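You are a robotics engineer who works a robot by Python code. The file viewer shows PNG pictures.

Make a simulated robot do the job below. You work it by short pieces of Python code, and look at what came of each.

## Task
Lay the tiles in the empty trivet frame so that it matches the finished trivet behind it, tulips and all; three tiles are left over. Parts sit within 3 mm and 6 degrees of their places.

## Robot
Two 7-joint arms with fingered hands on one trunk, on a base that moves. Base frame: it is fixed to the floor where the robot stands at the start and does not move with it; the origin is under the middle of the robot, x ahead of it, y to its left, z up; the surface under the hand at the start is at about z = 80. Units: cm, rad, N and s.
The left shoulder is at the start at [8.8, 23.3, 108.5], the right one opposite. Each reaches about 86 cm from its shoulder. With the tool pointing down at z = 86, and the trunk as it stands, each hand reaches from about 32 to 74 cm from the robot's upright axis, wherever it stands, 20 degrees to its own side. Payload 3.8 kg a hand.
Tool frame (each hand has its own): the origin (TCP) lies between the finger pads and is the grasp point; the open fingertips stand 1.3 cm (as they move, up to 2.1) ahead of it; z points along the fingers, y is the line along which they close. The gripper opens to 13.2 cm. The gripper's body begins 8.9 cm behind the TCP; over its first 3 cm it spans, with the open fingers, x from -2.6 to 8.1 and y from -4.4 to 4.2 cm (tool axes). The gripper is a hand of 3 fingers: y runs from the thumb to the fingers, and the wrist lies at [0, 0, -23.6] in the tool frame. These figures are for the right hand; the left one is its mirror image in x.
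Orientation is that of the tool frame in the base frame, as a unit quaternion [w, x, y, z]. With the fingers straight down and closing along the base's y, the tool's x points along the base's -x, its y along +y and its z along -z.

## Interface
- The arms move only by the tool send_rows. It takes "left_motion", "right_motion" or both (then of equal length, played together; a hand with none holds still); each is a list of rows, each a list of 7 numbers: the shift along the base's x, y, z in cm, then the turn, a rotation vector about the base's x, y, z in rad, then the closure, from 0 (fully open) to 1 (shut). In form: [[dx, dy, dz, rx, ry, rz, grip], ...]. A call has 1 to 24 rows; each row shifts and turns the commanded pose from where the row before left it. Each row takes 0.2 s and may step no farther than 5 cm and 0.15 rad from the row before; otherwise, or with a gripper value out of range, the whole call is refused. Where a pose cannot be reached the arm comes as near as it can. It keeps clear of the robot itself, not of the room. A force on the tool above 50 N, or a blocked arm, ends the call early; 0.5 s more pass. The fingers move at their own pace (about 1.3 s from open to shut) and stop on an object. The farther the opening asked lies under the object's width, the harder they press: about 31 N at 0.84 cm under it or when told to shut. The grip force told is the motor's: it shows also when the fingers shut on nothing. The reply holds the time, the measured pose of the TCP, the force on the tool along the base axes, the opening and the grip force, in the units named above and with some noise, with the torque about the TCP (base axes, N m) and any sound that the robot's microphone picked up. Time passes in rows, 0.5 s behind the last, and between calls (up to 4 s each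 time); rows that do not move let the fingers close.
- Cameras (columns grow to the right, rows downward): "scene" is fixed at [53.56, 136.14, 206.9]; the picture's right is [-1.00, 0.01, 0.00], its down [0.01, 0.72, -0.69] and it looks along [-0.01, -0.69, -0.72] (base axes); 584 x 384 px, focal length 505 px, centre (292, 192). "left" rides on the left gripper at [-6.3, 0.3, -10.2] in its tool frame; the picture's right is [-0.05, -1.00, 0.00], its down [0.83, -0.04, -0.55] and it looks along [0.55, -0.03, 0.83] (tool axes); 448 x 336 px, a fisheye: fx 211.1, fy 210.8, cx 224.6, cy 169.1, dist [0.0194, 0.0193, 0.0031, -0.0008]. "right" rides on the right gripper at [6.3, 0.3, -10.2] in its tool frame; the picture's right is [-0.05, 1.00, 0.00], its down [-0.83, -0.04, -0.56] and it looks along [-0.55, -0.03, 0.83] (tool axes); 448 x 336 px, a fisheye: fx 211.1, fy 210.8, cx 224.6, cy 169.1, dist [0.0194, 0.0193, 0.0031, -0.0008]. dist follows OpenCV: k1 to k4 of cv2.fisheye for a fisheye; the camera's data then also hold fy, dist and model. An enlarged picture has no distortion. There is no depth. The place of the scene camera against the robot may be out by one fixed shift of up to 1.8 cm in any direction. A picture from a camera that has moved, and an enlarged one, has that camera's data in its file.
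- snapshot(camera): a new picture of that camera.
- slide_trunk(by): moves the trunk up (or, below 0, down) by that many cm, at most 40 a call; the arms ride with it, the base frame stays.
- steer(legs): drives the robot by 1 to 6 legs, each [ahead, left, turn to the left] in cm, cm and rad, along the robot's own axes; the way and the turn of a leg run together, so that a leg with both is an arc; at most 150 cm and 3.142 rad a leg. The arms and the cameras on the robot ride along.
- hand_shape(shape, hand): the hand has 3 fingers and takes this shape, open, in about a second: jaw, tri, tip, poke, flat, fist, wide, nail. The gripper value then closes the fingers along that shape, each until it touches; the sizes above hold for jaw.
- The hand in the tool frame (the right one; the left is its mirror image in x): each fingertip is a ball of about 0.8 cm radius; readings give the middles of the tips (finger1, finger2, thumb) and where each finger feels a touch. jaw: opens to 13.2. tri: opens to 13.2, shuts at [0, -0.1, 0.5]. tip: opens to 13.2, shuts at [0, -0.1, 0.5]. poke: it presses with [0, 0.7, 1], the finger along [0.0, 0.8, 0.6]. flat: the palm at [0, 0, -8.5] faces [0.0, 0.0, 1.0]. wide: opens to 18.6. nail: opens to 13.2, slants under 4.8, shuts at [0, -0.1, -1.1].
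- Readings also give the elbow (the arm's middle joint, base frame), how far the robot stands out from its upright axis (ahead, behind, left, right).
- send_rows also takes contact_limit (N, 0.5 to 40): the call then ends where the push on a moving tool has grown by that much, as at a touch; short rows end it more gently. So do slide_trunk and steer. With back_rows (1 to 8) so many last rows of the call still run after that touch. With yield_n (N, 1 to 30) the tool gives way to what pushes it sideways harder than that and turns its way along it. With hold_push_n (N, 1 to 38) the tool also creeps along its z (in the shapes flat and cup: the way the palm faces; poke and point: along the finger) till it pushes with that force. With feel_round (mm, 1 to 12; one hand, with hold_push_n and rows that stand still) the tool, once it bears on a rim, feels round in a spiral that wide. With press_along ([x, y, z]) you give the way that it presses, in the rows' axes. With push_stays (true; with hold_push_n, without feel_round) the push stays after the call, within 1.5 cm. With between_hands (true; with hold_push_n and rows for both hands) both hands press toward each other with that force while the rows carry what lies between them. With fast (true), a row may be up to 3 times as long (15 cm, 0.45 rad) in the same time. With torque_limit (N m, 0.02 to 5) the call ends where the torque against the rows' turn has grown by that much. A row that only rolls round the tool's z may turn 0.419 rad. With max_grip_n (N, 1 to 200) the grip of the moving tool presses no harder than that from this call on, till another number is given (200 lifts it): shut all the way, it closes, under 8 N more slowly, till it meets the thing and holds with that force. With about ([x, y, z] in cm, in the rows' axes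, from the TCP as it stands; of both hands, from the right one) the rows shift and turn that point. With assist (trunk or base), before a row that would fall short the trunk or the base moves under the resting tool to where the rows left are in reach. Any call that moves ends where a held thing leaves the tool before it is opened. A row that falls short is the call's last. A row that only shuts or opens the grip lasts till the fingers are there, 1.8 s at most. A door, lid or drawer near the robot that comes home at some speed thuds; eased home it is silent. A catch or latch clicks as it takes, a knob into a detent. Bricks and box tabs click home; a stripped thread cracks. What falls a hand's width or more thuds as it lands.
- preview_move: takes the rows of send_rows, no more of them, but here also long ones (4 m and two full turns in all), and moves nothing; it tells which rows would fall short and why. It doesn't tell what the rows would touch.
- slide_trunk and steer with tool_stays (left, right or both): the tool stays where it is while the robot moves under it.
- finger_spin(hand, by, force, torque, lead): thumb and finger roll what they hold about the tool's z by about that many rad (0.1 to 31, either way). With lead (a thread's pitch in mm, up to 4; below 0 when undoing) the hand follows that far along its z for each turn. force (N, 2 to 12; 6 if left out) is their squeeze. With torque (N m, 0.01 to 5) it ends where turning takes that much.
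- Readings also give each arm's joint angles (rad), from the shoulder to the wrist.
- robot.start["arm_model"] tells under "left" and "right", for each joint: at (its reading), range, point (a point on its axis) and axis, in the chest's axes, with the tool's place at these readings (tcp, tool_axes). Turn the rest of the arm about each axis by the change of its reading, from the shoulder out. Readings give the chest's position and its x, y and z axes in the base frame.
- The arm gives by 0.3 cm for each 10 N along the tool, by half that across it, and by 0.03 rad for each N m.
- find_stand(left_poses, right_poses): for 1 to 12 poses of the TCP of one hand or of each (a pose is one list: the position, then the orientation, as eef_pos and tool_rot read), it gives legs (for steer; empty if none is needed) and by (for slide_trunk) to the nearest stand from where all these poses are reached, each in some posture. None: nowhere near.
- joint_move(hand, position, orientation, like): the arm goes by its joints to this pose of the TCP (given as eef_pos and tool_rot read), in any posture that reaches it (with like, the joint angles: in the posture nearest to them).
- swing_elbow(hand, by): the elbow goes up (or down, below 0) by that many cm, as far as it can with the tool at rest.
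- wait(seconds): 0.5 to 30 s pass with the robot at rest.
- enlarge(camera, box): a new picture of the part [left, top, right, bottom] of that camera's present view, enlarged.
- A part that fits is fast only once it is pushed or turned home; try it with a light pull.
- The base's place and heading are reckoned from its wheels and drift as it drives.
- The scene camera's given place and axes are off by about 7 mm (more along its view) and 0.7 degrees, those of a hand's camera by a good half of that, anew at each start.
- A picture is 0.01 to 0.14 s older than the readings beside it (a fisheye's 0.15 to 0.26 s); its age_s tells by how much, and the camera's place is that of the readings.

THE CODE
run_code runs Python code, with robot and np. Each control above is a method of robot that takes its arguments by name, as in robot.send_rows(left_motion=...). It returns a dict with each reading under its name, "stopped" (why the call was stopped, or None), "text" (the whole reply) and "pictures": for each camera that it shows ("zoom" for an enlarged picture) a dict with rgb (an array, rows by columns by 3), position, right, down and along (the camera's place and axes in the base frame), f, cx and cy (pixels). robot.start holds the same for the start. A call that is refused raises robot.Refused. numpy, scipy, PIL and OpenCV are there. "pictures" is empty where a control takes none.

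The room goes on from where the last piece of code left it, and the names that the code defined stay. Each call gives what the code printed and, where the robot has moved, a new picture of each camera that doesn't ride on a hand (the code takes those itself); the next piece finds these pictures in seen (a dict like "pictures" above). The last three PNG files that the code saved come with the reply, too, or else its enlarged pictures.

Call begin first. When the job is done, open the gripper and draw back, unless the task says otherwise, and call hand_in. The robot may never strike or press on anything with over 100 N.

Request:
begin()

```text
The code runs in /workdir/runs/start0.
clock: 0.0
left_eef_pos: [43.73, 16.34, 107.78]
left_tool_rot: [-0.001, -0.001, 1.0, 0.0]
left_ft_force: [-0.5, -0.4, 1.0]
left_ft_torque: [0.02, 0.02, 0.03]
left_finger_gap: 13.19
left_grasp_force: 0.2
left_shape: jaw
left_fingertips: [[-1.16, 7.37, 0.47], [1.2, 7.39, 0.44], [0.05, -7.47, 0.41]]
left_joint angles: [2.196, 1.19, -1.0, 1.836, -1.126, 1.951, -0.293]
left_elbow: [33.39, 41.53, 119.07]
right_eef_pos: [33.79, -15.37, 110.69]
right_tool_rot: [-0.001, 0.0, 1.0, 0.0]
right_ft_force: [1.2, 0.6, -0.5]
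right_ft_torque: [0.01, 0.0, 0.04]
right_finger_gap: 13.2
right_grasp_force: 0.1
right_shape: jaw
right_fingertips: [[1.19, 7.37, 0.54], [-1.19, 7.43, 0.53], [0.02, -7.5, 0.4]]
right_joint angles: [2.204, 1.187, -0.771, 2.07, 2.248, -2.011, 0.052]
right_elbow: [32.8, -41.78, 119.9]
trunk travel left (down, up): [-37.5, 10.7]
robot x, y, heading: [0.07, 0.09, 0.001]
stands out: [52.5, 28.0, 48.6, 49.0]
chest position: [4.13, 0.03, 107.31]
chest axes: [[0.8929, 0.0, -0.4503], [0.0, 1.0, 0.0], [0.4503, 0.0, 0.8929]]
at 0 s; pictures: scene
```

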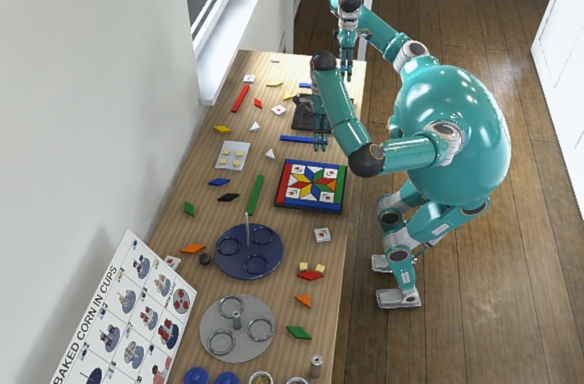

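```python
from PIL import Image
print(robot.start.keys())
print(robot.start['arm_model'])
def save(p,name,s=1):
    im=Image.fromarray(np.asarray(p['rgb']).astype(np.uint8))
    if s!=1: im=im.resize((int(im.width*s),int(im.height*s)),Image.LANCZOS)
    im.save(name)
r=robot.enlarge(camera='scene',box=[170,40,380,240]); z=r['pictures']['zoom']; save(z,'a.png'); print({k:v for k,v in z.items() if k!='rgb'}, z['rgb'].shape)
for c in ['left','right']:
    r=robot.snapshot(camera=c); p=r['pictures'][c]; save(p,c+'.png',2); print({k:v for k,v in p.items() if k!='rgb'})
```

```text
dict_keys(['stopped', 'text', 'clock', 'left_eef_pos', 'left_tool_rot', 'left_ft_force', 'left_ft_torque', 'left_finger_gap', 'left_grasp_force', 'left_shape', 'left_fingertips', 'left_joint angles', 'left_elbow', 'right_eef_pos', 'right_tool_rot', 'right_ft_force', 'right_ft_torque', 'right_finger_gap', 'right_grasp_force', 'right_shape', 'right_fingertips', 'right_joint angles', 'right_elbow', 'trunk travel left (down, up)', 'robot x, y, heading', 'stands out', 'chest position', 'chest axes', 'pictures', 'arm_model'])
{'left': {'at': [2.19597, 1.18944, -1.00042, 1.83539, -1.12504, 1.95093, -0.29304], 'range': [[-1.15192, 2.96706], [-0.40143, 2.56563], [-2.56563, 2.56563], [0.03491, 2.51327], [-2.86234, 2.86234], [-2.00713, 2.00713], [-3.00197, 3.00197]], 'point': [[2.0, 17.39, 0.0], [3.65, 23.34, 3.09], [8.59, 29.46, 8.71], [20.75, 41.53, 23.7], [23.07, 34.3, 30.16], [24.56, 16.32, 39.33], [27.03, 16.32, 34.42]], 'axis': [[0.0, -0.9553, -0.2955], [-0.5852, -0.2396, 0.7747], [-0.5107, -0.6332, -0.5816], [0.8326, -0.1957, -0.5181], [-0.0732, 0.8884, -0.4532], [0.8543, 0.2903, 0.4312], [-0.4508, 0.0005, 0.8926]], 'slides': [False, False, False, False, False, False, False], 'tcp': [35.21, 16.31, 18.23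], 'tool_axes': [[-0.8926, -0.0015, -0.4508], [-0.0011, 1.0, -0.0011], [0.4508, -0.0005, -0.8926]]}, 'right': {'at': [2.2047, 1.18717, -0.77144, 2.06944, 2.24798, -2.00992, 0.05253], 'range': [[-1.15192, 2.96706], [-0.40143, 2.56563], [-2.56563, 2.56563], [0.03491, 2.51327], [-2.86234, 2.86234], [-2.00713, 2.00713], [-3.00197, 3.00197]], 'point': [[2.0, -17.39, 0.0], [3.64, -23.33, 3.1], [8.57, -29.43, 8.78], [20.08, -41.62, 24.16], [19.19, -33.68, 30.13], [14.46, -15.39, 37.38], [16.94, -15.39, 32.47]], 'axis': [[0.0, -0.9553, 0.2955], [0.5922, -0.2381, -0.7698], [0.5089, -0.6301, 0.5865], [-0.8607, -0.3639, 0.3559], [-0.2339, 0.9038, 0.3585], [0.8917, 0.0524, 0.4496], [0.4502, 0.0002, -0.8929]], 'slides': [False, False, False, False, False, False, False], 'tcp': [25.1, -15.38, 16.28], 'tool_axes': [[-0.8929, 0.0001, -0.4502], [0.0, 1.0, 0.0002], [0.4502, 0.0002, -0.8929]]}}
{'position': array([ 53.56, 136.14, 206.9 ]), 'right': array([-0.9999,  0.0121,  0.    ]), 'down': array([ 0.0087,  0.722 , -0.6918]), 'along': array([-0.0083, -0.6918, -0.7221]), 'f': 969.8, 'cx': 324.6, 'cy': 291.8, 'age_s': 0.031} (384, 584, 3)
{'position': array([ 49.99,  16.78, 118.08]), 'right': array([ 0.0543, -0.9986, -0.    ]), 'down': array([-0.8307, -0.0452,  0.5549]), 'along': array([-0.5541, -0.0302, -0.8319]), 'f': 211.1, 'cx': 224.6, 'cy': 169.1, 'fy': 210.8, 'dist': array([ 0.0194,  0.0193,  0.0031, -0.0008]), 'model': 'fisheye', 'age_s': 0.257}
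{'position': array([ 27.61, -15.09, 120.84]), 'right': array([5.180e-02, 9.986e-01, 1.000e-04]), 'down': array([ 0.8301, -0.0431,  0.5561]), 'along': array([ 0.5553, -0.0288, -0.8312]), 'f': 211.1, 'cx': 224.6, 'cy': 169.1, 'fy': 210.8, 'dist': array([ 0.0194,  0.0193,  0.0031, -0.0008]), 'model': 'fisheye', 'age_s': 0.233}
at 0 s; pictures: a.png, left.png, right.png
```

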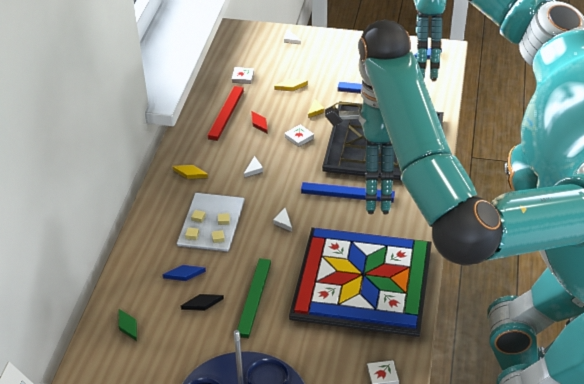

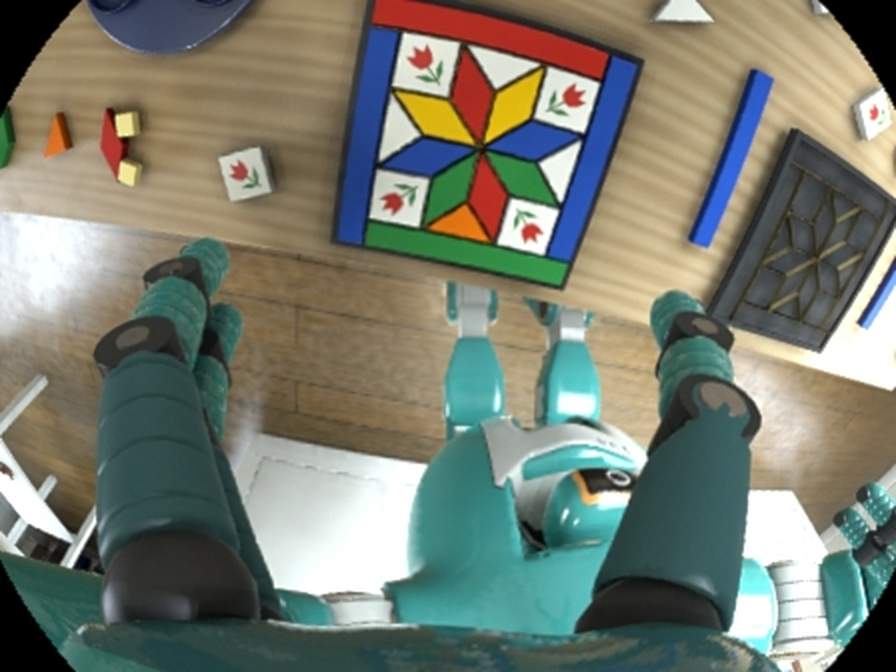

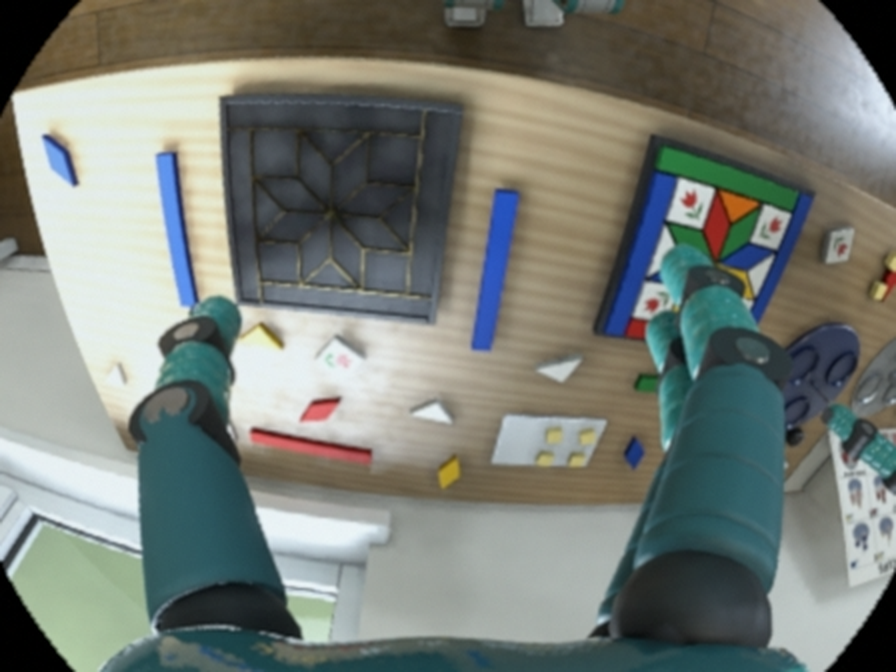

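```python
import cv2
from scipy.spatial.transform import Rotation as Rot
def proj(p,P):
    P=np.asarray(P,float); d=P-np.asarray(p['position'])
    x=d@np.asarray(p['right']); y=d@np.asarray(p['down']); z=d@np.asarray(p['along'])
    if p.get('model')=='fisheye':
        r=np.hypot(x,y); th=np.arctan2(r,z); k=p['dist']
        td=th*(1+k[0]*th**2+k[1]*th**4+k[2]*th**6+k[3]*th**8)
        s=td/np.maximum(r,1e-9)
        return np.stack([p['f']*x*s+p['cx'],p['fy']*y*s+p['cy']],-1)
    z=np.where(z>1e-3,z,np.nan)
    return np.stack([p['f']*x/z+p['cx'],p.get('fy',p['f'])*y/z+p['cy']],-1)
def ray(p,uv):
    uv=np.asarray(uv,float)
    a=(uv[...,0]-p['cx'])/p['f']; b=(uv[...,1]-p['cy'])/p.get('fy',p['f'])
    if p.get('model')=='fisheye':
        td=np.hypot(a,b); th=td.copy(); k=p['dist']
        for i in range(20):
            f=th*(1+k[0]*th**2+k[1]*th**4+k[2]*th**6+k[3]*th**8)-td
            df=1+3*k[0]*th**2+5*k[1]*th**4+7*k[2]*th**6+9*k[3]*th**8
            th=th-f/df
        s=np.sin(th)/np.maximum(td,1e-9); v=np.stack([a*s,b*s,np.cos(th)],-1)
    else: v=np.stack([a,b,np.ones_like(a)],-1)
    M=np.array([p['right'],p['down'],p['along']])
    d=v@M
    return d/np.linalg.norm(d,axis=-1,keepdims=True)
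def hit(p,uv,z):
    d=ray(p,uv); o=np.asarray(p['position']); t=(z-o[2])/d[...,2]
    return o+d*t[...,None]
def ortho(p,x0,x1,y0,y1,z,s=10):
    # picture: up=+x, left=+y
    xs=x1-(np.arange(int((x1-x0)*s))+.5)/s; ys=y1-(np.arange(int((y1-y0)*s))+.5)/s
    X,Y=np.meshgrid(xs,ys,indexing='ij'); uv=proj(p,np.stack([X,Y,np.full_like(X,z)],-1))
    uv=np.nan_to_num(uv,nan=-99).astype(np.float32)
    return cv2.remap(np.asarray(p['rgb']).astype(np.uint8),uv[...,0],uv[...,1],cv2.INTER_CUBIC)
def grid(im,x0,x1,y0,y1,s,step=5):
    im=im.copy()
    for x in np.arange(np.ceil(x0/step)*step,x1+1e-6,step):
        r=int(round((x1-x)*s)); cv2.line(im,(0,r),(12,r),(0,255,255),1); cv2.putText(im,'%g'%x,(14,r+4),0,.4,(0,255,255),1)
        for y in np.arange(np.ceil(y0/step)*step,y1+1e-6,step):
            c=int(round((y1-y)*s)); cv2.drawMarker(im,(c,r),(0,255,255),cv2.MARKER_CROSS,5,1)
    for y in np.arange(np.ceil(y0/step)*step,y1+1e-6,step):
        c=int(round((y1-y)*s)); cv2.putText(im,'%g'%y,(c-8,12),0,.4,(0,255,255),1)
    return im
def osave(p,name,x0,x1,y0,y1,z,s=10,step=5):
    Image.fromarray(grid(ortho(p,x0,x1,y0,y1,z,s),x0,x1,y0,y1,s,step)).save(name)
r=robot.enlarge(camera='scene',box=[150,180,350,384]); save(r['pictures']['zoom'],'b.png',1.6)
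r=robot.enlarge(camera='scene',box=[265,150,360,220]); save(r['pictures']['zoom'],'a.png',1.6)
p=robot.snapshot(camera='scene')['pictures']['scene']
osave(p,'c.png',15,100,-70,100,80,6,10)
```

```text
at 0 s; pictures: b.png, a.png, c.png
```

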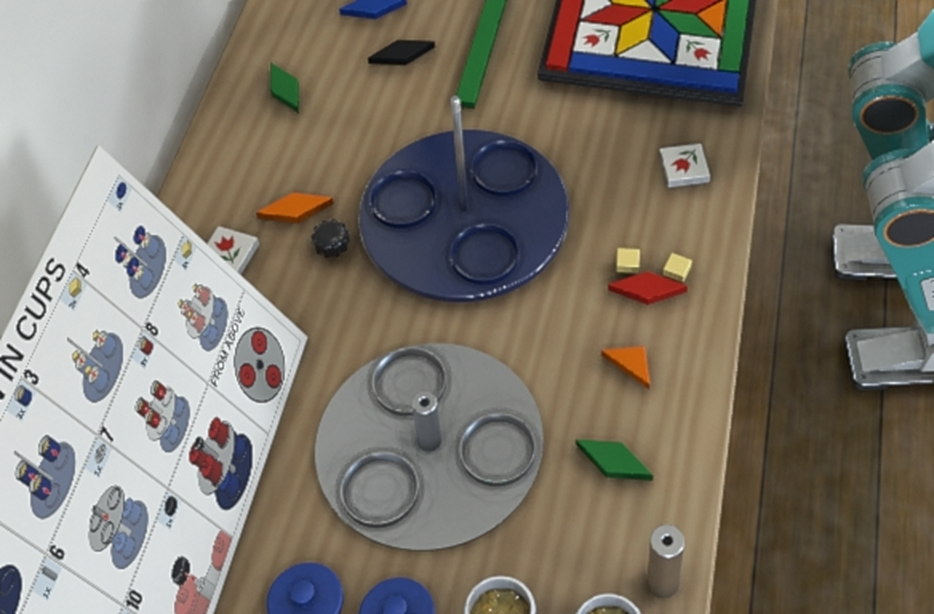

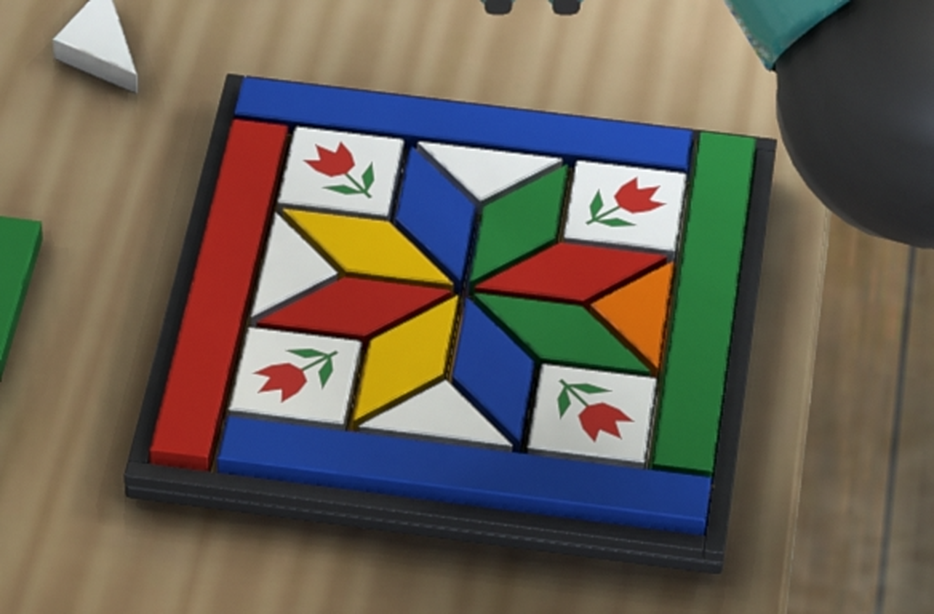

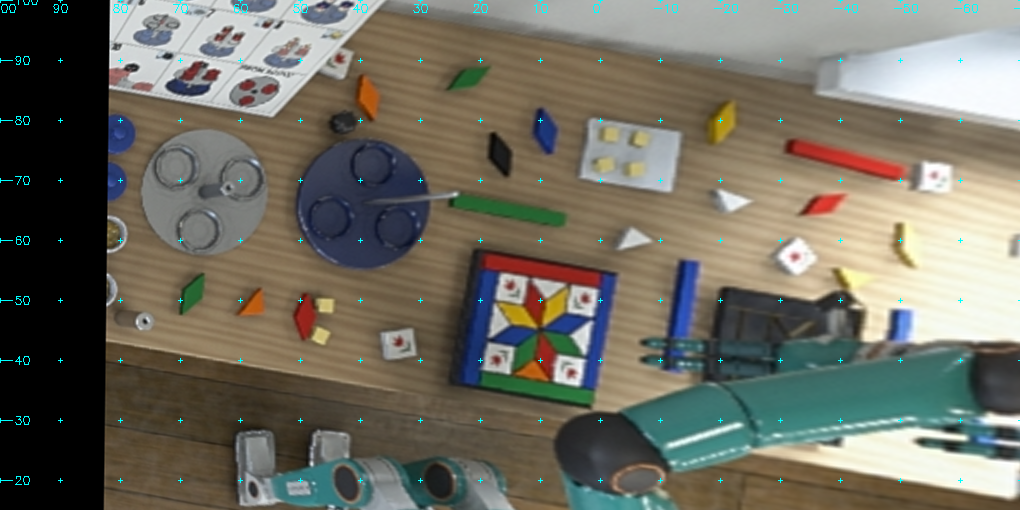

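```python
import time
r=robot.enlarge(camera='right',box=[100,35,250,175]); z=r['pictures']['zoom']; save(z,'a.png',2);print({k:v for k,v in z.items() if k!='rgb'}, z['rgb'].shape)
zr=z
r=robot.enlarge(camera='left',box=[160,0,330,150]); z=r['pictures']['zoom']; save(z,'b.png',2)
zl=z
osave(zr,'c.png',20,60,-45,-5,80.5,20)
print(r['text'])
```

```text
{'position': array([ 27.61, -15.09, 120.84]), 'right': array([5.180e-02, 9.986e-01, 1.000e-04]), 'down': array([ 0.8301, -0.0431,  0.5561]), 'along': array([ 0.5553, -0.0288, -0.8312]), 'f': 493.5, 'cx': 379.5, 'cy': 420.6, 'age_s': 0.233} (448, 448, 3)
1.96 times; it has an f, cx and cy of its own
at 0 s; pictures: a.png, b.png, c.png
```

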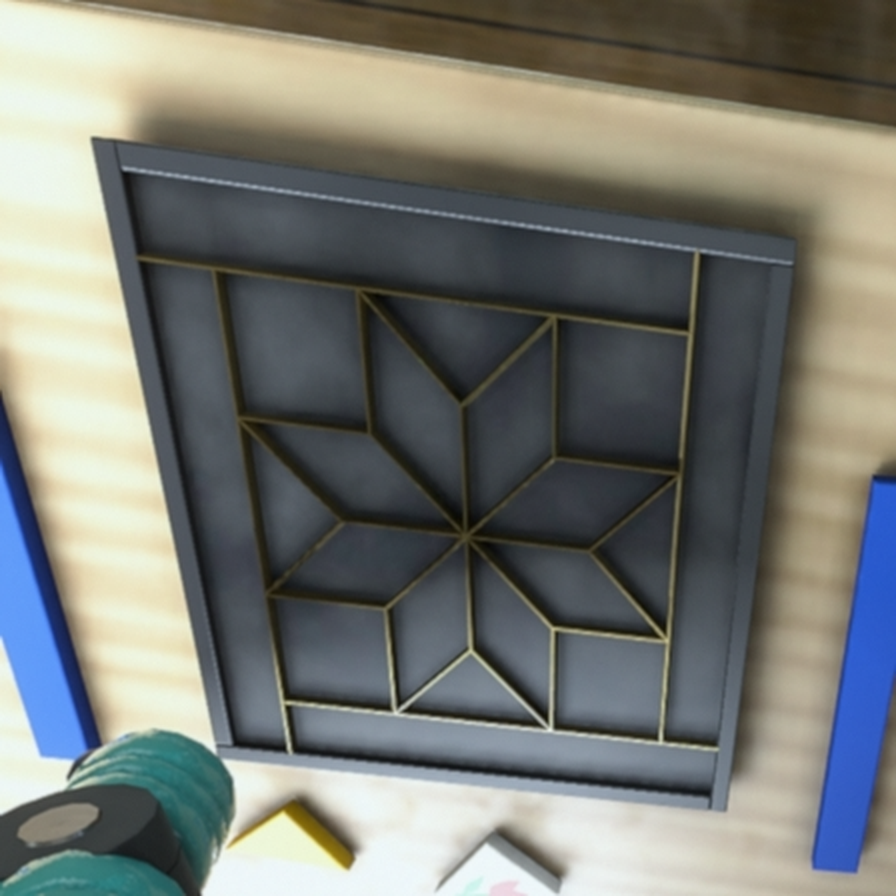

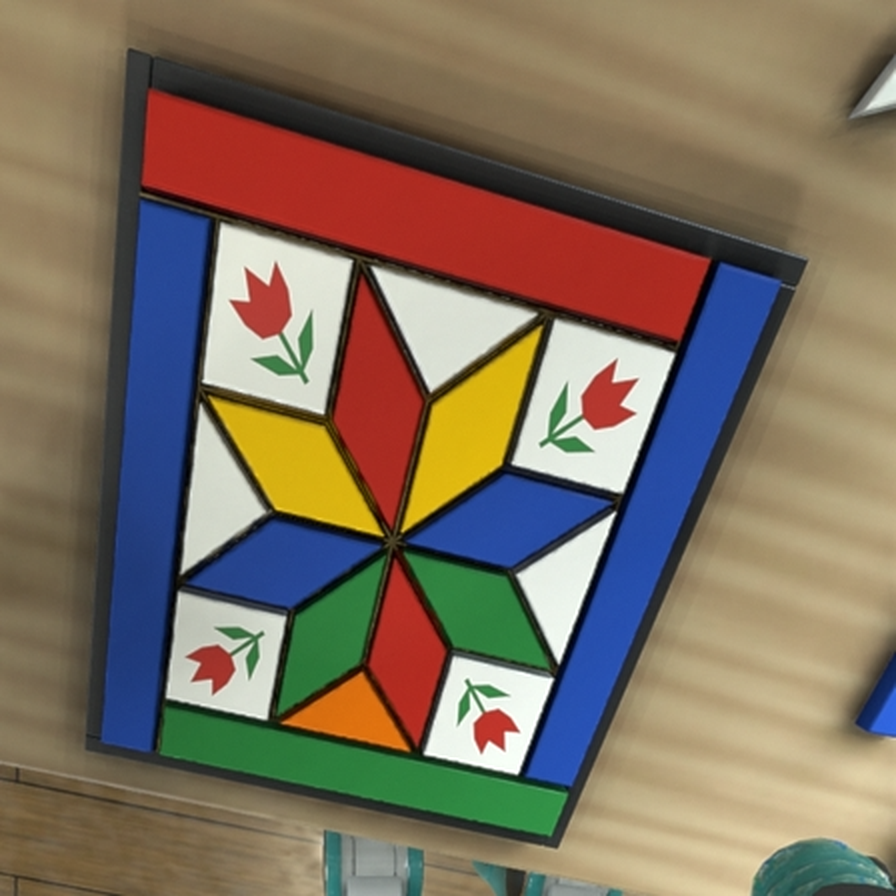

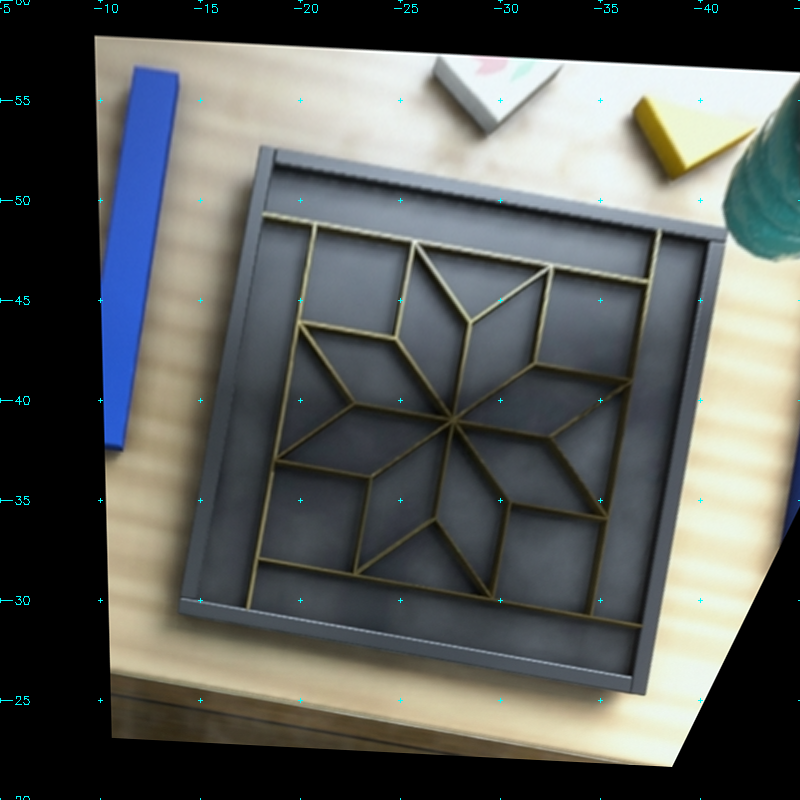

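```python
S={'last':robot.start}
G={'left':0.0,'right':0.0}
def upd(r):
    S['last']=r
    if r.get('stopped'): print('STOPPED:',r['stopped'])
    return r
def rows(hand,rw,**k):
    rw=[[float(v) for v in x] for x in rw]
    G[hand]=rw[-1][6]
    return upd(robot.send_rows(**{hand+'_motion':rw},**k))
def grip(hand,g,n=1,**k):
    return rows(hand,[[0,0,0,0,0,0,g]]*n,**k)
def shape(hand,s):
    G[hand]=0.0
    return upd(robot.hand_shape(shape=s,hand=hand))
for s in ['jaw','tri','tip','nail']:
    r=shape('right',s)
    print(s)
    for g in [0.5,0.65,0.75,0.85,1.0]:
        r=grip('right',g)
        print(g,r['right_finger_gap'],r['right_fingertips'],r['right_grasp_force'])
        if g==0.75:
            save(robot.snapshot(camera='right')['pictures']['right'],s+'.png',1.5)
print(r['text']); print(r.keys(), r['pictures'].keys())
```

```text
jaw
0.5 6.56 [[1.23, 4.06, 0.51], [-1.16, 4.01, 0.46], [0.03, -4.15, 0.35]] 0.1
0.65 4.64 [[1.23, 3.02, 0.51], [-1.21, 2.92, 0.48], [0.01, -3.24, 0.42]] 0.0
0.75 3.19 [[1.19, 2.42, 0.54], [-1.21, 2.37, 0.46], [-0.06, -2.44, 0.51]] 0.2
0.85 1.71 [[1.21, 1.53, 0.46], [-1.21, 1.65, 0.55], [-0.03, -1.76, 0.37]] 0.2
1.0 0.0 [[1.15, 0.29, 0.39], [-1.24, 0.29, 0.38], [0.0, -0.24, 0.23]] 30.9
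tri
0.5 6.62 [[1.15, 4.13, 0.51], [-1.16, 4.13, 0.51], [0.04, -4.18, 0.43]] 0.0
0.65 4.62 [[1.18, 3.14, 0.52], [-1.31, 3.11, 0.48], [-0.03, -3.15, 0.46]] 0.0
0.75 3.31 [[1.19, 2.38, 0.5], [-1.2, 2.34, 0.49], [0.0, -2.59, 0.42]] 0.1
0.85 1.77 [[1.19, 1.6, 0.48], [-1.16, 1.63, 0.49], [-0.01, -1.66, 0.37]] 0.0
1.0 0.02 [[1.08, 0.23, 0.39], [-1.2, 0.13, 0.38], [0.05, -0.42, 0.18]] 30.8
tip
0.5 6.52 [[1.22, 3.99, 0.43], [-1.21, 4.09, 0.5], [-0.01, -4.13, 0.37]] 0.1
0.65 4.63 [[1.2, 3.17, 0.53], [-1.21, 3.07, 0.51], [0.0, -3.17, 0.41]] 0.1
0.75 3.25 [[1.13, 2.31, 0.58], [-1.18, 2.28, 0.53], [0.0, -2.33, 0.26]] 0.2
0.85 2.05 [[1.16, 1.74, 0.47], [-1.18, 1.89, 0.51], [-0.04, -1.88, 0.35]] 0.0
1.0 0.02 [[1.34, 0.3, 0.54], [-1.2, 0.33, 0.5], [0.06, -0.39, 0.26]] 31.0
nail
0.5 6.66 [[1.23, 4.04, 0.25], [-1.2, 3.98, 0.17], [0.05, -3.94, 0.08]] 0.0
0.65 4.38 [[1.25, 3.08, -1.12], [-1.19, 3.07, -1.16], [0.07, -3.17, -1.24]] 0.1
0.75 3.13 [[1.27, 2.29, -1.07], [-1.17, 2.32, -1.13], [-0.01, -2.36, -1.2]] 0.1
0.85 1.87 [[1.21, 1.64, -1.12], [-1.15, 1.5, -1.11], [0.0, -1.79, -1.31]] 0.0
1.0 0.01 [[1.23, 0.17, -1.31], [-1.07, 0.23, -1.4], [0.05, -0.27, -1.39]] 31.0
clock: 31.1
left_eef_pos: [43.73, 16.34, 107.78]
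left_tool_rot: [-0.001, -0.001, 1.0, 0.0]
left_ft_force: [-0.8, -0.6, 0.0]
left_mean force: [0.06, 0.18, -0.08]
left_ft_torque: [0.01, 0.02, 0.0]
left_finger_gap: 13.19
left_grasp_force: 0.1
left_shape: jaw
left_fingertips: [[-1.16, 7.37, 0.47], [1.2, 7.39, 0.44], [0.05, -7.47, 0.41]]
left_joint angles: [2.196, 1.19, -1.0, 1.836, -1.126, 1.951, -0.293]
left_elbow: [33.39, 41.53, 119.07]
right_eef_pos: [33.79, -15.37, 110.69]
right_tool_rot: [-0.001, 0.0, 1.0, 0.0]
right_ft_force: [1.0, 0.7, 0.3]
right_mean force: [0.08, 0.14, -0.08]
right_ft_torque: [0.0, 0.0, -0.01]
right_finger_gap: 0.01
right_grasp_force: 31.0
right_shape: nail
right_fingertips: [[1.23, 0.17, -1.31], [-1.07, 0.23, -1.4], [0.05, -0.27, -1.39]]
right_joint angles: [2.204, 1.187, -0.771, 2.07, 2.248, -2.011, 0.052]
right_elbow: [32.8, -41.78, 119.9]
right joints allow a turn about the tool's z of: [3.316, -2.967]
trunk travel left (down, up): [-37.5, 10.7]
robot x, y, heading: [0.07, 0.09, 0.001]
stands out: [52.5, 28.0, 48.6, 49.0]
chest position: [4.13, 0.03, 107.31]
chest axes: [[0.8929, 0.0, -0.4503], [0.0, 1.0, 0.0], [0.4503, 0.0, 0.8929]]
dict_keys(['stopped', 'text', 'clock', 'left_eef_pos', 'left_tool_rot', 'left_ft_force', 'left_mean force', 'left_ft_torque', 'left_finger_gap', 'left_grasp_force', 'left_shape', 'left_fingertips', 'left_joint angles', 'left_elbow', 'right_eef_pos', 'right_tool_rot', 'right_ft_force', 'right_mean force', 'right_ft_torque', 'right_finger_gap', 'right_grasp_force', 'right_shape', 'right_fingertips', 'right_joint angles', 'right_elbow', "right joints allow a turn about the tool's z of", 'trunk travel left (down, up)', 'robot x, y, heading', 'stands out', 'chest position', 'chest axes', 'pictures']) dict_keys([])
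at 31 s; pictures: scene, tri.png, tip.png, nail.png
```

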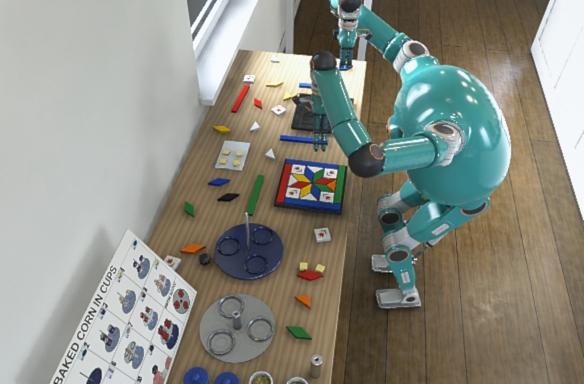

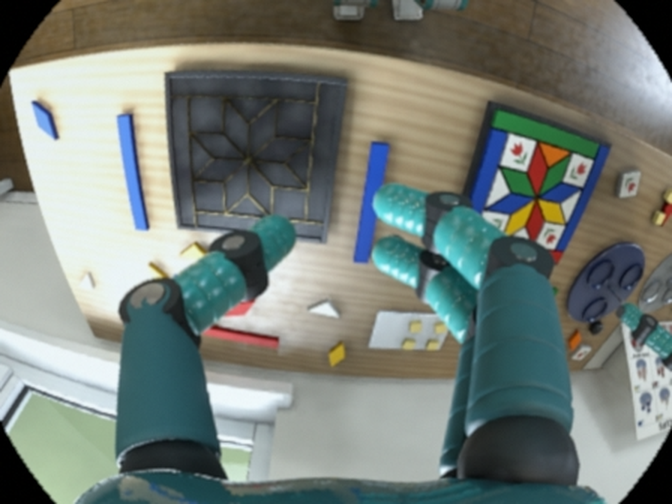

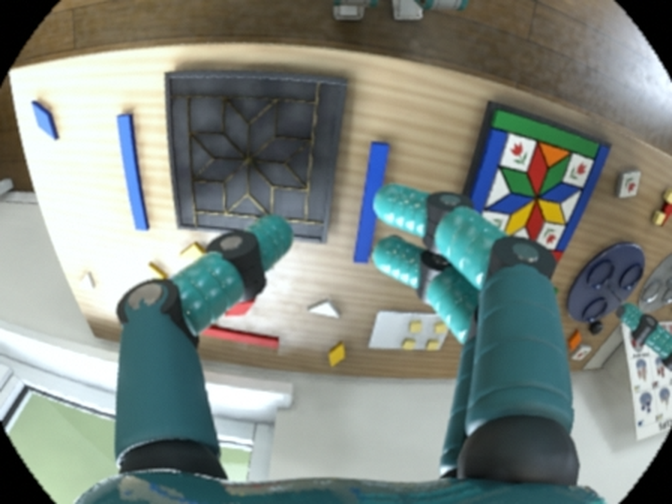

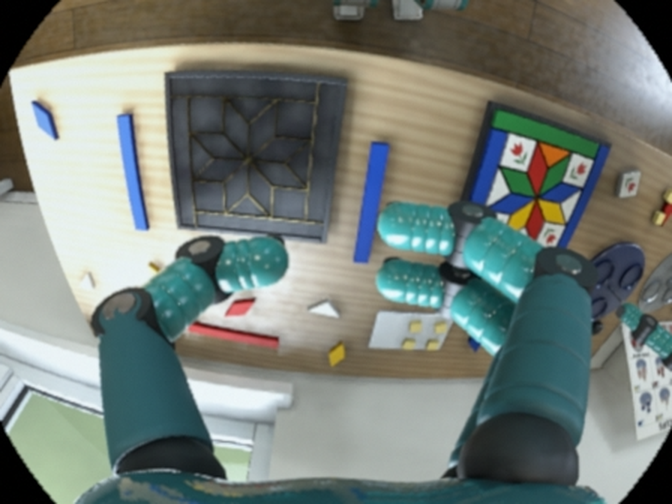

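```python
R0=np.diag([-1.,1,-1])
def Rdown(yaw,tilt=None):
    R=Rot.from_euler('z',yaw,degrees=True).as_matrix()@R0
    return R
def q2R(q): return Rot.from_quat([q[1],q[2],q[3],q[0]]).as_matrix()
def R2q(R):
    q=Rot.from_matrix(R).as_quat(); return [q[3],q[0],q[1],q[2]]
def pose(hand,r=None):
    r=r or S['last']; return np.array(r[hand+'_eef_pos'],float), q2R(r[hand+'_tool_rot'])
def yawof(R):
    y=R[:,1]; return np.degrees(np.arctan2(-y[0],y[1]))
def plan(hand,pos,R=None,g=None,step=4.0,astep=0.13,rv=None):
    p0,Rc=pose(hand); g=G[hand] if g is None else g
    d=np.asarray(pos,float)-p0
    if rv is None: rv=np.zeros(3) if R is None else Rot.from_matrix(R@Rc.T).as_rotvec()
    n=int(max(1,np.ceil(np.linalg.norm(d)/step),np.ceil(np.linalg.norm(rv)/astep)))
    return [list(d/n)+list(rv/n)+[g] for i in range(n)]
def goto(hand,pos,R=None,g=None,step=4.0,astep=0.13,rv=None,**k):
    rw=plan(hand,pos,R,g,step,astep,rv)
    for i in range(0,len(rw),24):
        r=rows(hand,rw[i:i+24],**k)
        if r.get('stopped'): break
    p,Rc=pose(hand)
    e=np.asarray(pos)-p; ea=0 if R is None else np.degrees(Rot.from_matrix(R@Rc.T).magnitude())
    if np.linalg.norm(e)>0.3 or ea>1.5: print('goto err',e.round(2),round(ea,2))
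    return r
def prev(hand,pos,R=None):
    rw=plan(hand,pos,R,step=400,astep=6)
    return robot.preview_move(**{hand+'_motion':[[float(v) for v in x] for x in rw]})['text']
def zoom(hand,box):
    r=robot.enlarge(camera=hand,box=[int(b) for b in box]); z=r['pictures']['zoom']; return z
def snap(hand):
    r=robot.snapshot(camera=hand); return r['pictures'][hand]
r=shape('right','jaw')
r=goto('right',[42,-27.6,100],Rdown(-8.5))
print(r['text'])
p=snap('right'); save(p,'a.png',2)
r=robot.enlarge(camera='right',box=[120,10,330,200]); print(r.keys(),r['text']); save(r['pictures']['zoom'],'b.png',2)
print({k:v for k,v in p.items() if k!='rgb'})
```

```text
goto err [-0.31  0.06  0.1 ] 0.12
clock: 35.8
left_eef_pos: [43.73, 16.37, 107.78]
left_tool_rot: [-0.001, -0.001, 1.0, 0.0]
left_ft_force: [0.2, 0.8, 0.1]
left_ft_torque: [0.01, 0.01, 0.0]
left_finger_gap: 13.19
left_grasp_force: 0.1
left_shape: jaw
left_fingertips: [[-1.16, 7.37, 0.47], [1.2, 7.39, 0.44], [0.05, -7.47, 0.41]]
left_joint angles: [2.201, 1.19, -0.998, 1.833, -1.122, 1.955, -0.291]
left_elbow: [33.34, 41.5, 119.12]
right_eef_pos: [42.31, -27.66, 99.9]
right_tool_rot: [0.0, 0.074, 0.997, 0.001]
right_ft_force: [0.0, -0.5, -0.5]
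right_ft_torque: [-0.01, 0.0, -0.02]
right_finger_gap: 13.06
right_grasp_force: 0.1
right_shape: jaw
right_fingertips: [[1.21, 7.38, 0.49], [-1.21, 7.37, 0.54], [0.07, -7.51, 0.36]]
right_joint angles: [1.967, 1.583, -1.033, 2.058, 1.955, -1.775, -0.417]
right_elbow: [24.37, -50.66, 116.33]
right joints allow a turn about the tool's z of: [3.491, -2.618]
trunk travel left (down, up): [-37.5, 10.7]
robot x, y, heading: [0.07, 0.09, 0.001]
stands out: [52.5, 28.0, 48.6, 57.3]
chest position: [4.21, 0.07, 107.32]
chest axes: [[0.8917, -0.0001, -0.4527], [0.0, 1.0, -0.0002], [0.4527, 0.0002, 0.8917]]
dict_keys(['stopped', 'text', '1.60 times; it has an f, cx and cy of its own', 'pictures']) 1.60 times; it has an f, cx and cy of its own
{'position': array([ 36.09, -26.32, 110.06]), 'right': array([0.2006, 0.9796, 0.0046]), 'down': array([ 0.8136, -0.1692,  0.5562]), 'along': array([ 0.5458, -0.1079, -0.831 ]), 'f': 211.1, 'cx': 224.6, 'cy': 169.1, 'fy': 210.8, 'dist': array([ 0.0194,  0.0193,  0.0031, -0.0008]), 'model': 'fisheye', 'age_s': 0.224}
at 36 s; pictures: scene, a.png, b.png
```

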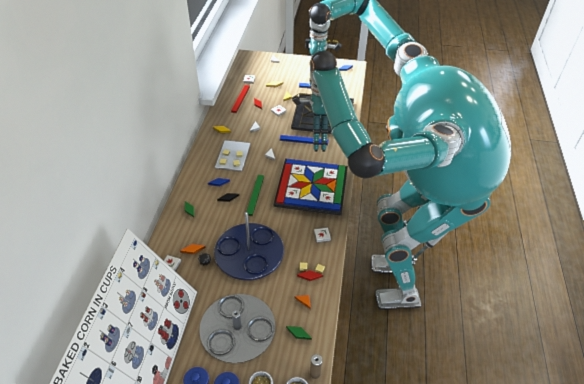

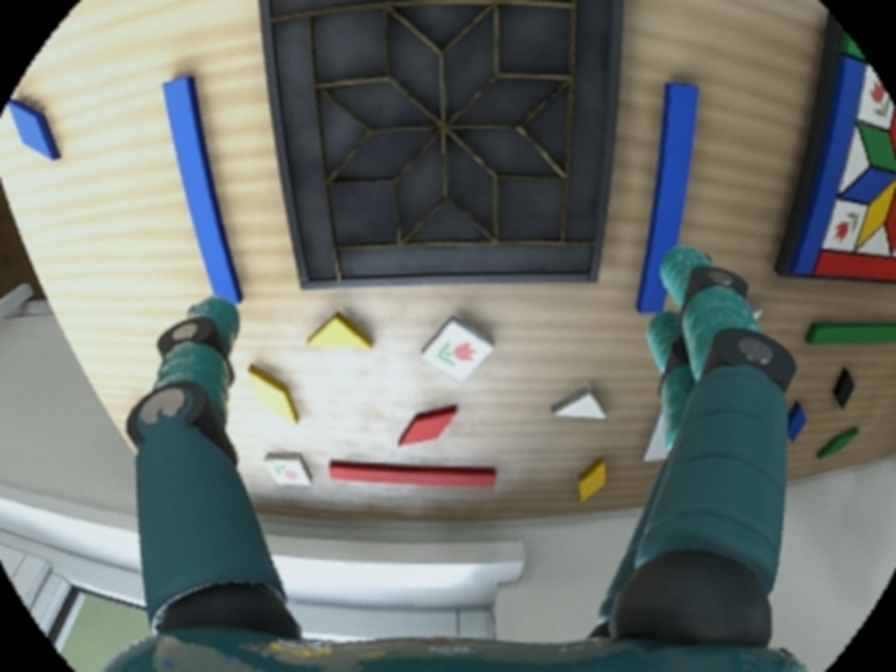

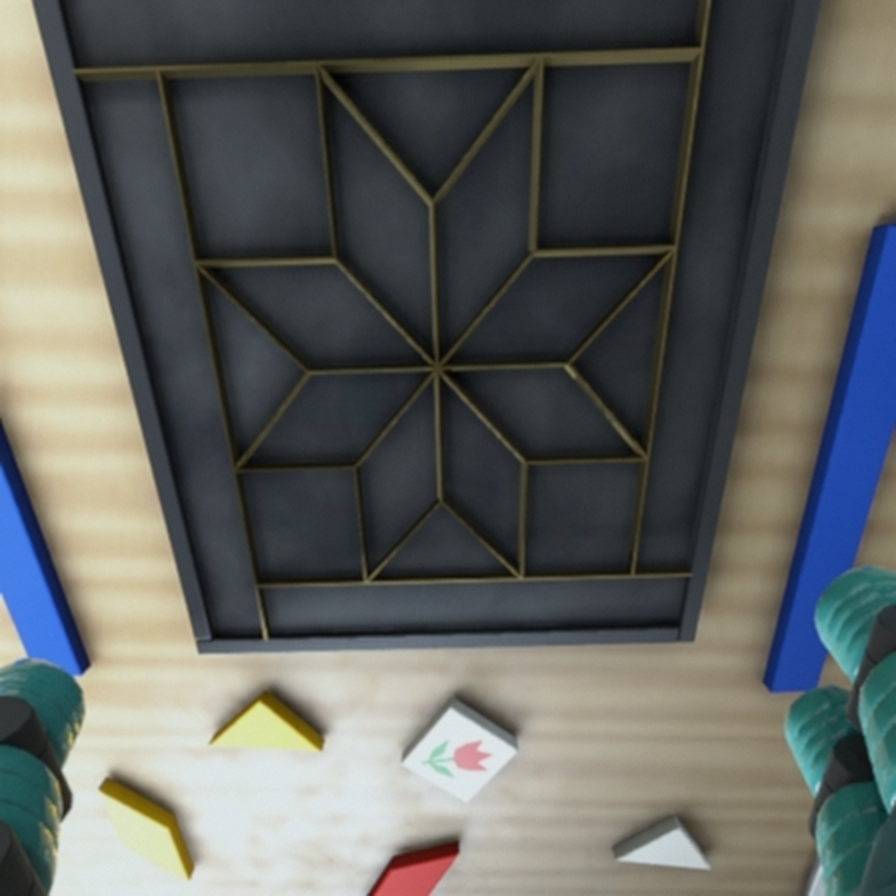

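```python
CAMT={'right':None,'left':None}
def look(hand,pts,margin=6,p=None):
    p=p or snap(hand)
    uv=proj(p,np.asarray(pts,float))
    l,t=uv.min(0)-margin; rr,b=uv.max(0)+margin
    l=max(0,l);t=max(0,t);rr=min(448,rr);b=min(336,b)
    z=zoom(hand,[l,t,rr,b]); z['hand']=hand; z['tool']=pose(hand)
    return z
def rot2(a):
    a=np.radians(a); return np.array([[np.cos(a),-np.sin(a)],[np.sin(a),np.cos(a)]])
def sq(c,h,a=0,z=80.5):
    return [list(np.array(c[:2])+rot2(a)@np.array([i*h,j*h]))+[z] for i in(-1,0,1) for j in(-1,0,1)]
def settle(t=0.5): return upd(robot.wait(seconds=t))
FC=np.array([39,-27.6])
views=[]
def view_from(hand,c,yaw,z,back,pts):
    # the camera looks along tool -x (right) / +x (left)
    R=Rdown(yaw); fwd=-R[:,0] if hand=='right' else R[:,0]
    goto(hand,np.array([c[0],c[1],z])-back*fwd,R); settle()
    return look(hand,pts)
for yaw,zz,back in [(-8.5,100,3),(-8.5,92,0),(40,97,2),(85,97,2),(130,97,2),(60,105,6),(0,105,6),(-55,97,2),(-100,97,2),(-140,97,2)]:
    v=view_from('right',FC,yaw,zz,back,sq(FC,11,-8.5)); views.append(v)
    print(yaw,S['last']['right_eef_pos'],S['last']['right_joint angles'],v['rgb'].shape,v['f'])
def montage(ims,name,nc=3,sz=448):
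    nr=(len(ims)+nc-1)//nc
    M=np.zeros((nr*sz,nc*sz,3),np.uint8)
    for i,im in enumerate(ims):
        im=np.asarray(im).astype(np.uint8); s=sz/max(im.shape[:2]); im=cv2.resize(im,None,fx=s,fy=s,interpolation=cv2.INTER_AREA if s<1 else cv2.INTER_CUBIC)[:sz,:sz]
        M[i//nc*sz:i//nc*sz+im.shape[0],i%nc*sz:i%nc*sz+im.shape[1]]=im
    Image.fromarray(M).save(name)
montage([ortho(v,24,54,-42.6,-12.6,80.8,12) for v in views],'a.png',4,360)
```

```text
-8.5 [35.91, -27.28, 100.22] [1.913, 1.7, -0.942, 2.276, 2.049, -1.738, -0.311] (448, 448, 3) 437.3
-8.5 [38.96, -27.58, 91.8] [1.719, 1.651, -1.033, 2.276, 1.822, -1.566, -0.356] (448, 448, 3) 281.4
40 [37.32, -28.8, 97.11] [1.796, 1.73, -0.946, 2.269, 1.958, -1.67, -1.236] (448, 448, 3) 292.4
85 [38.89, -29.55, 96.92] [1.723, 1.7, -0.888, 2.204, 1.932, -1.695, -2.063] (448, 448, 3) 377.5
130 [40.37, -29.13, 96.92] [1.705, 1.639, -0.864, 2.152, 1.904, -1.728, -2.84] (448, 448, 3) 290.8
60 [35.92, -32.74, 105.04] [1.827, 1.813, -0.77, 2.131, 2.107, -1.887, -1.71] (448, 448, 3) 442.9
0 [32.99, -27.75, 105.03] [1.944, 1.737, -0.794, 2.267, 2.196, -1.85, -0.421] (448, 448, 3) 536.6
-55 [37.95, -25.85, 96.95] [1.859, 1.614, -0.951, 2.253, 1.967, -1.71, 0.527] (448, 448, 3) 290.8
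-100 [39.41, -25.63, 96.91] [1.885, 1.592, -1.005, 2.213, 1.943, -1.7, 1.3] (448, 448, 3) 378.3
-140 [40.33, -26.35, 97.12] [1.953, 1.599, -1.086, 2.169, 1.937, -1.693, 1.944] (448, 448, 3) 292.4
at 58 s; pictures: scene, a.png
```

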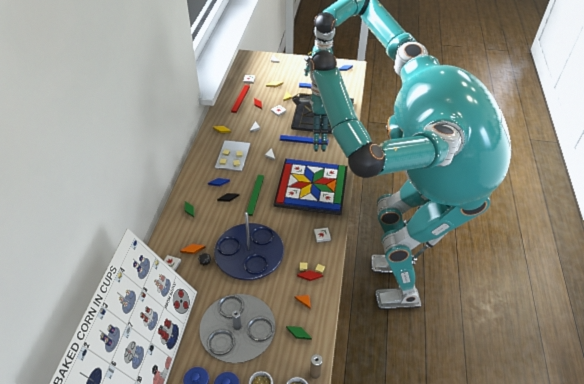

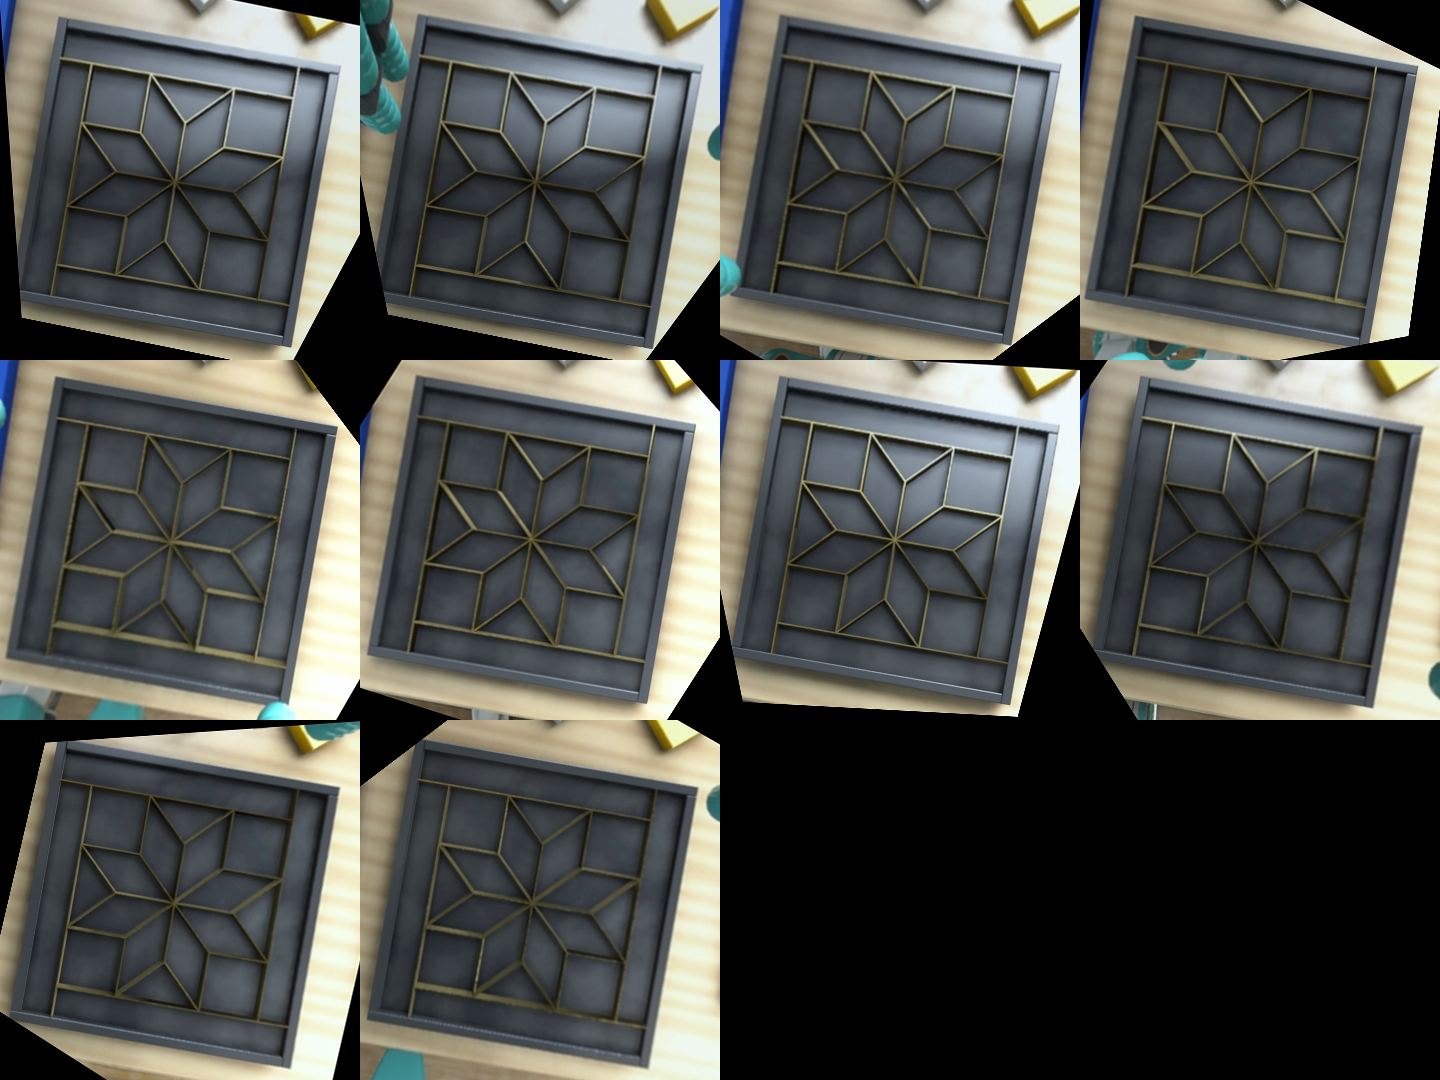

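```python
from scipy.optimize import least_squares
from scipy.ndimage import map_coordinates
def segs(a):
    b=a/np.sqrt(2); h=a+b; L=[]
    for k in range(4):
        M=rot2(90*k)
        for s in [((0,0),(a,0)),((0,0),(b,b)),((a,0),(h,b)),((a,0),(h,-b)),((b,b),(h,b)),((b,b),(b,h)),((h,-h),(h,-b)),((h,-b),(h,b)),((h,b),(h,h))]:
            L.append((M@np.array(s[0],float),M@np.array(s[1],float)))
    return L
def corr(p,c):
    # c: shift (3, camera axes, cm), rotation (3, camera axes, rad)
    q=dict(p); M=np.array([p['right'],p['down'],p['along']]).T
    U,_,Vt=np.linalg.svd(M); M=U@Vt
    q['position']=np.asarray(p['position'])+M@c[:3]
    M2=M@Rot.from_rotvec(c[3:6]).as_matrix()
    q['right'],q['down'],q['along']=M2.T
    return q
def f2w(F,uv,z=None):
    uv=np.asarray(uv,float); xy=uv@rot2(F[3]).T+F[:2]
    return np.concatenate([xy,np.full(xy.shape[:-1]+(1,),F[2] if z is None else z)],-1)
def samp(im,uv): return map_coordinates(im,[uv[...,1],uv[...,0]],order=1,cval=np.nan)
def detect_lines(v,F,w=0.6):
    im=np.asarray(v['rgb']).astype(float); g=(im[...,0]+im[...,1])/2-im[...,2]; lum=im.mean(-1)
    g=g/(lum+15)
    out=[]
    for i,(A,B) in enumerate(segs(F[4])):
        d=(B-A)/np.linalg.norm(B-A); n=np.array([-d[1],d[0]])
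        for t in (0.38,0.5,0.62):
            s=np.linspace(-w,w,49); tt=np.linspace(-.25,.25,7)
            P=A+(B-A)*t+s[:,None,None]*n+tt[None,:,None]*d
            pr=samp(g,proj(v,f2w(F,P))).mean(1)
            if np.isnan(pr).any(): continue
            base=np.percentile(pr,20); pk=pr.max()
            if pk-base<0.12: continue
            wgt=np.clip((pr-base)/(pk-base)-0.35,0,0.3)
            if wgt[0]>0 or wgt[-1]>0: continue
            s0=(wgt*s).sum()/wgt.sum()
            out.append((i,proj(v,f2w(F,A+(B-A)*t+s0*n))))
    return out
def lineres(v,F,obs):
    if not obs: return np.zeros(0)
    L=segs(F[4]); idx=[o[0] for o in obs]; uv=np.array([o[1] for o in obs])
    P=(hit(v,uv,F[2])[:,:2]-F[:2])@rot2(F[3])
    A=np.array([L[i][0] for i in idx]);B=np.array([L[i][1] for i in idx]); d=(B-A)/np.linalg.norm(B-A,axis=1)[:,None]
    return (P-A)[:,0]*-d[:,1]+(P-A)[:,1]*d[:,0]
def fit1(v,F,free=(0,1,3,4),ws=(0.8,0.5)):
    F=np.array(F,float)
    for w in ws:
        obs=detect_lines(v,F,w)
        def fn(x):
            F2=F.copy(); F2[list(free)]=x; return lineres(v,F2,obs)
        s=least_squares(fn,F[list(free)],loss='soft_l1',f_scale=0.03); F[list(free)]=s.x
    return F,obs,np.sqrt(np.mean(s.fun**2))
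F0=np.array([39,-27.3,80.8,-9.5,4.95])
OBS=[]
for v in views:
    F,obs,e=fit1(v,F0); OBS.append(obs); print(F.round(2),len(obs),round(e,3))
def fn(x):
    return np.concatenate([lineres(corr(v,x[5:]),x[:5],o) for v,o in zip(views,OBS)]+[x[5:8]/0.4*0.05,x[8:11]/0.007*0.05])
s=least_squares(fn,np.r_[F0,np.zeros(6)],loss='soft_l1',f_scale=0.05,x_scale=[1,1,1,1,1,1,1,1,.01,.01,.01])
print(s.x.round(4),np.sqrt(np.mean(s.fun**2)))
FR=s.x[:5].copy(); CAL={'right':s.x[5:].copy(),'left':np.zeros(6)}
for v in views:
    F,obs,e=fit1(corr(v,CAL['right']),FR); print((F-FR).round(3),len(obs),round(e,3))
```

```text
[ 38.74 -27.15  80.8   -9.91   4.94] 108 0.018
[ 38.77 -27.18  80.8   -9.99   4.97] 106 0.022
[ 38.94 -27.27  80.8  -10.04   4.93] 108 0.017
[ 38.8  -26.96  80.8  -10.1    4.97] 108 0.015
[ 38.85 -26.96  80.8  -10.02   4.96] 108 0.016
[ 39.   -26.97  80.8   -9.97   4.92] 108 0.015
[ 38.85 -27.15  80.8  -10.01   4.91] 106 0.019
[ 38.76 -27.27  80.8  -10.06   4.94] 108 0.012
[ 38.73 -27.04  80.8   -9.98   4.93] 108 0.015
[ 38.77 -26.92  80.8  -10.03   4.93] 108 0.014
[ 3.88033e+01 -2.70719e+01  8.10721e+01 -9.52520e+00  4.78850e+00
  1.60900e-01 -2.41000e-02  6.20500e-01  3.30000e-03  8.00000e-04
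 -8.70000e-03] 0.06896198468883856
[-0.082  0.012  0.     0.096  0.005] 108 0.02
[-0.002 -0.014  0.     0.014 -0.012] 106 0.023
[ 0.049 -0.144  0.    -0.04  -0.013] 108 0.014
[-0.112  0.08   0.    -0.094  0.026] 108 0.014
[-0.024  0.006  0.    -0.005  0.008] 108 0.019
[0.056 0.061 0.    0.042 0.007] 108 0.013
[-0.036  0.013  0.     0.007  0.003] 106 0.019
[ 0.047 -0.133  0.    -0.061 -0.001] 108 0.013
[ 0.041  0.004  0.     0.03  -0.016] 108 0.016
[ 0.05   0.055  0.    -0.026 -0.009] 108 0.013
at 58 s; pictures: none, as the robot has not moved
```

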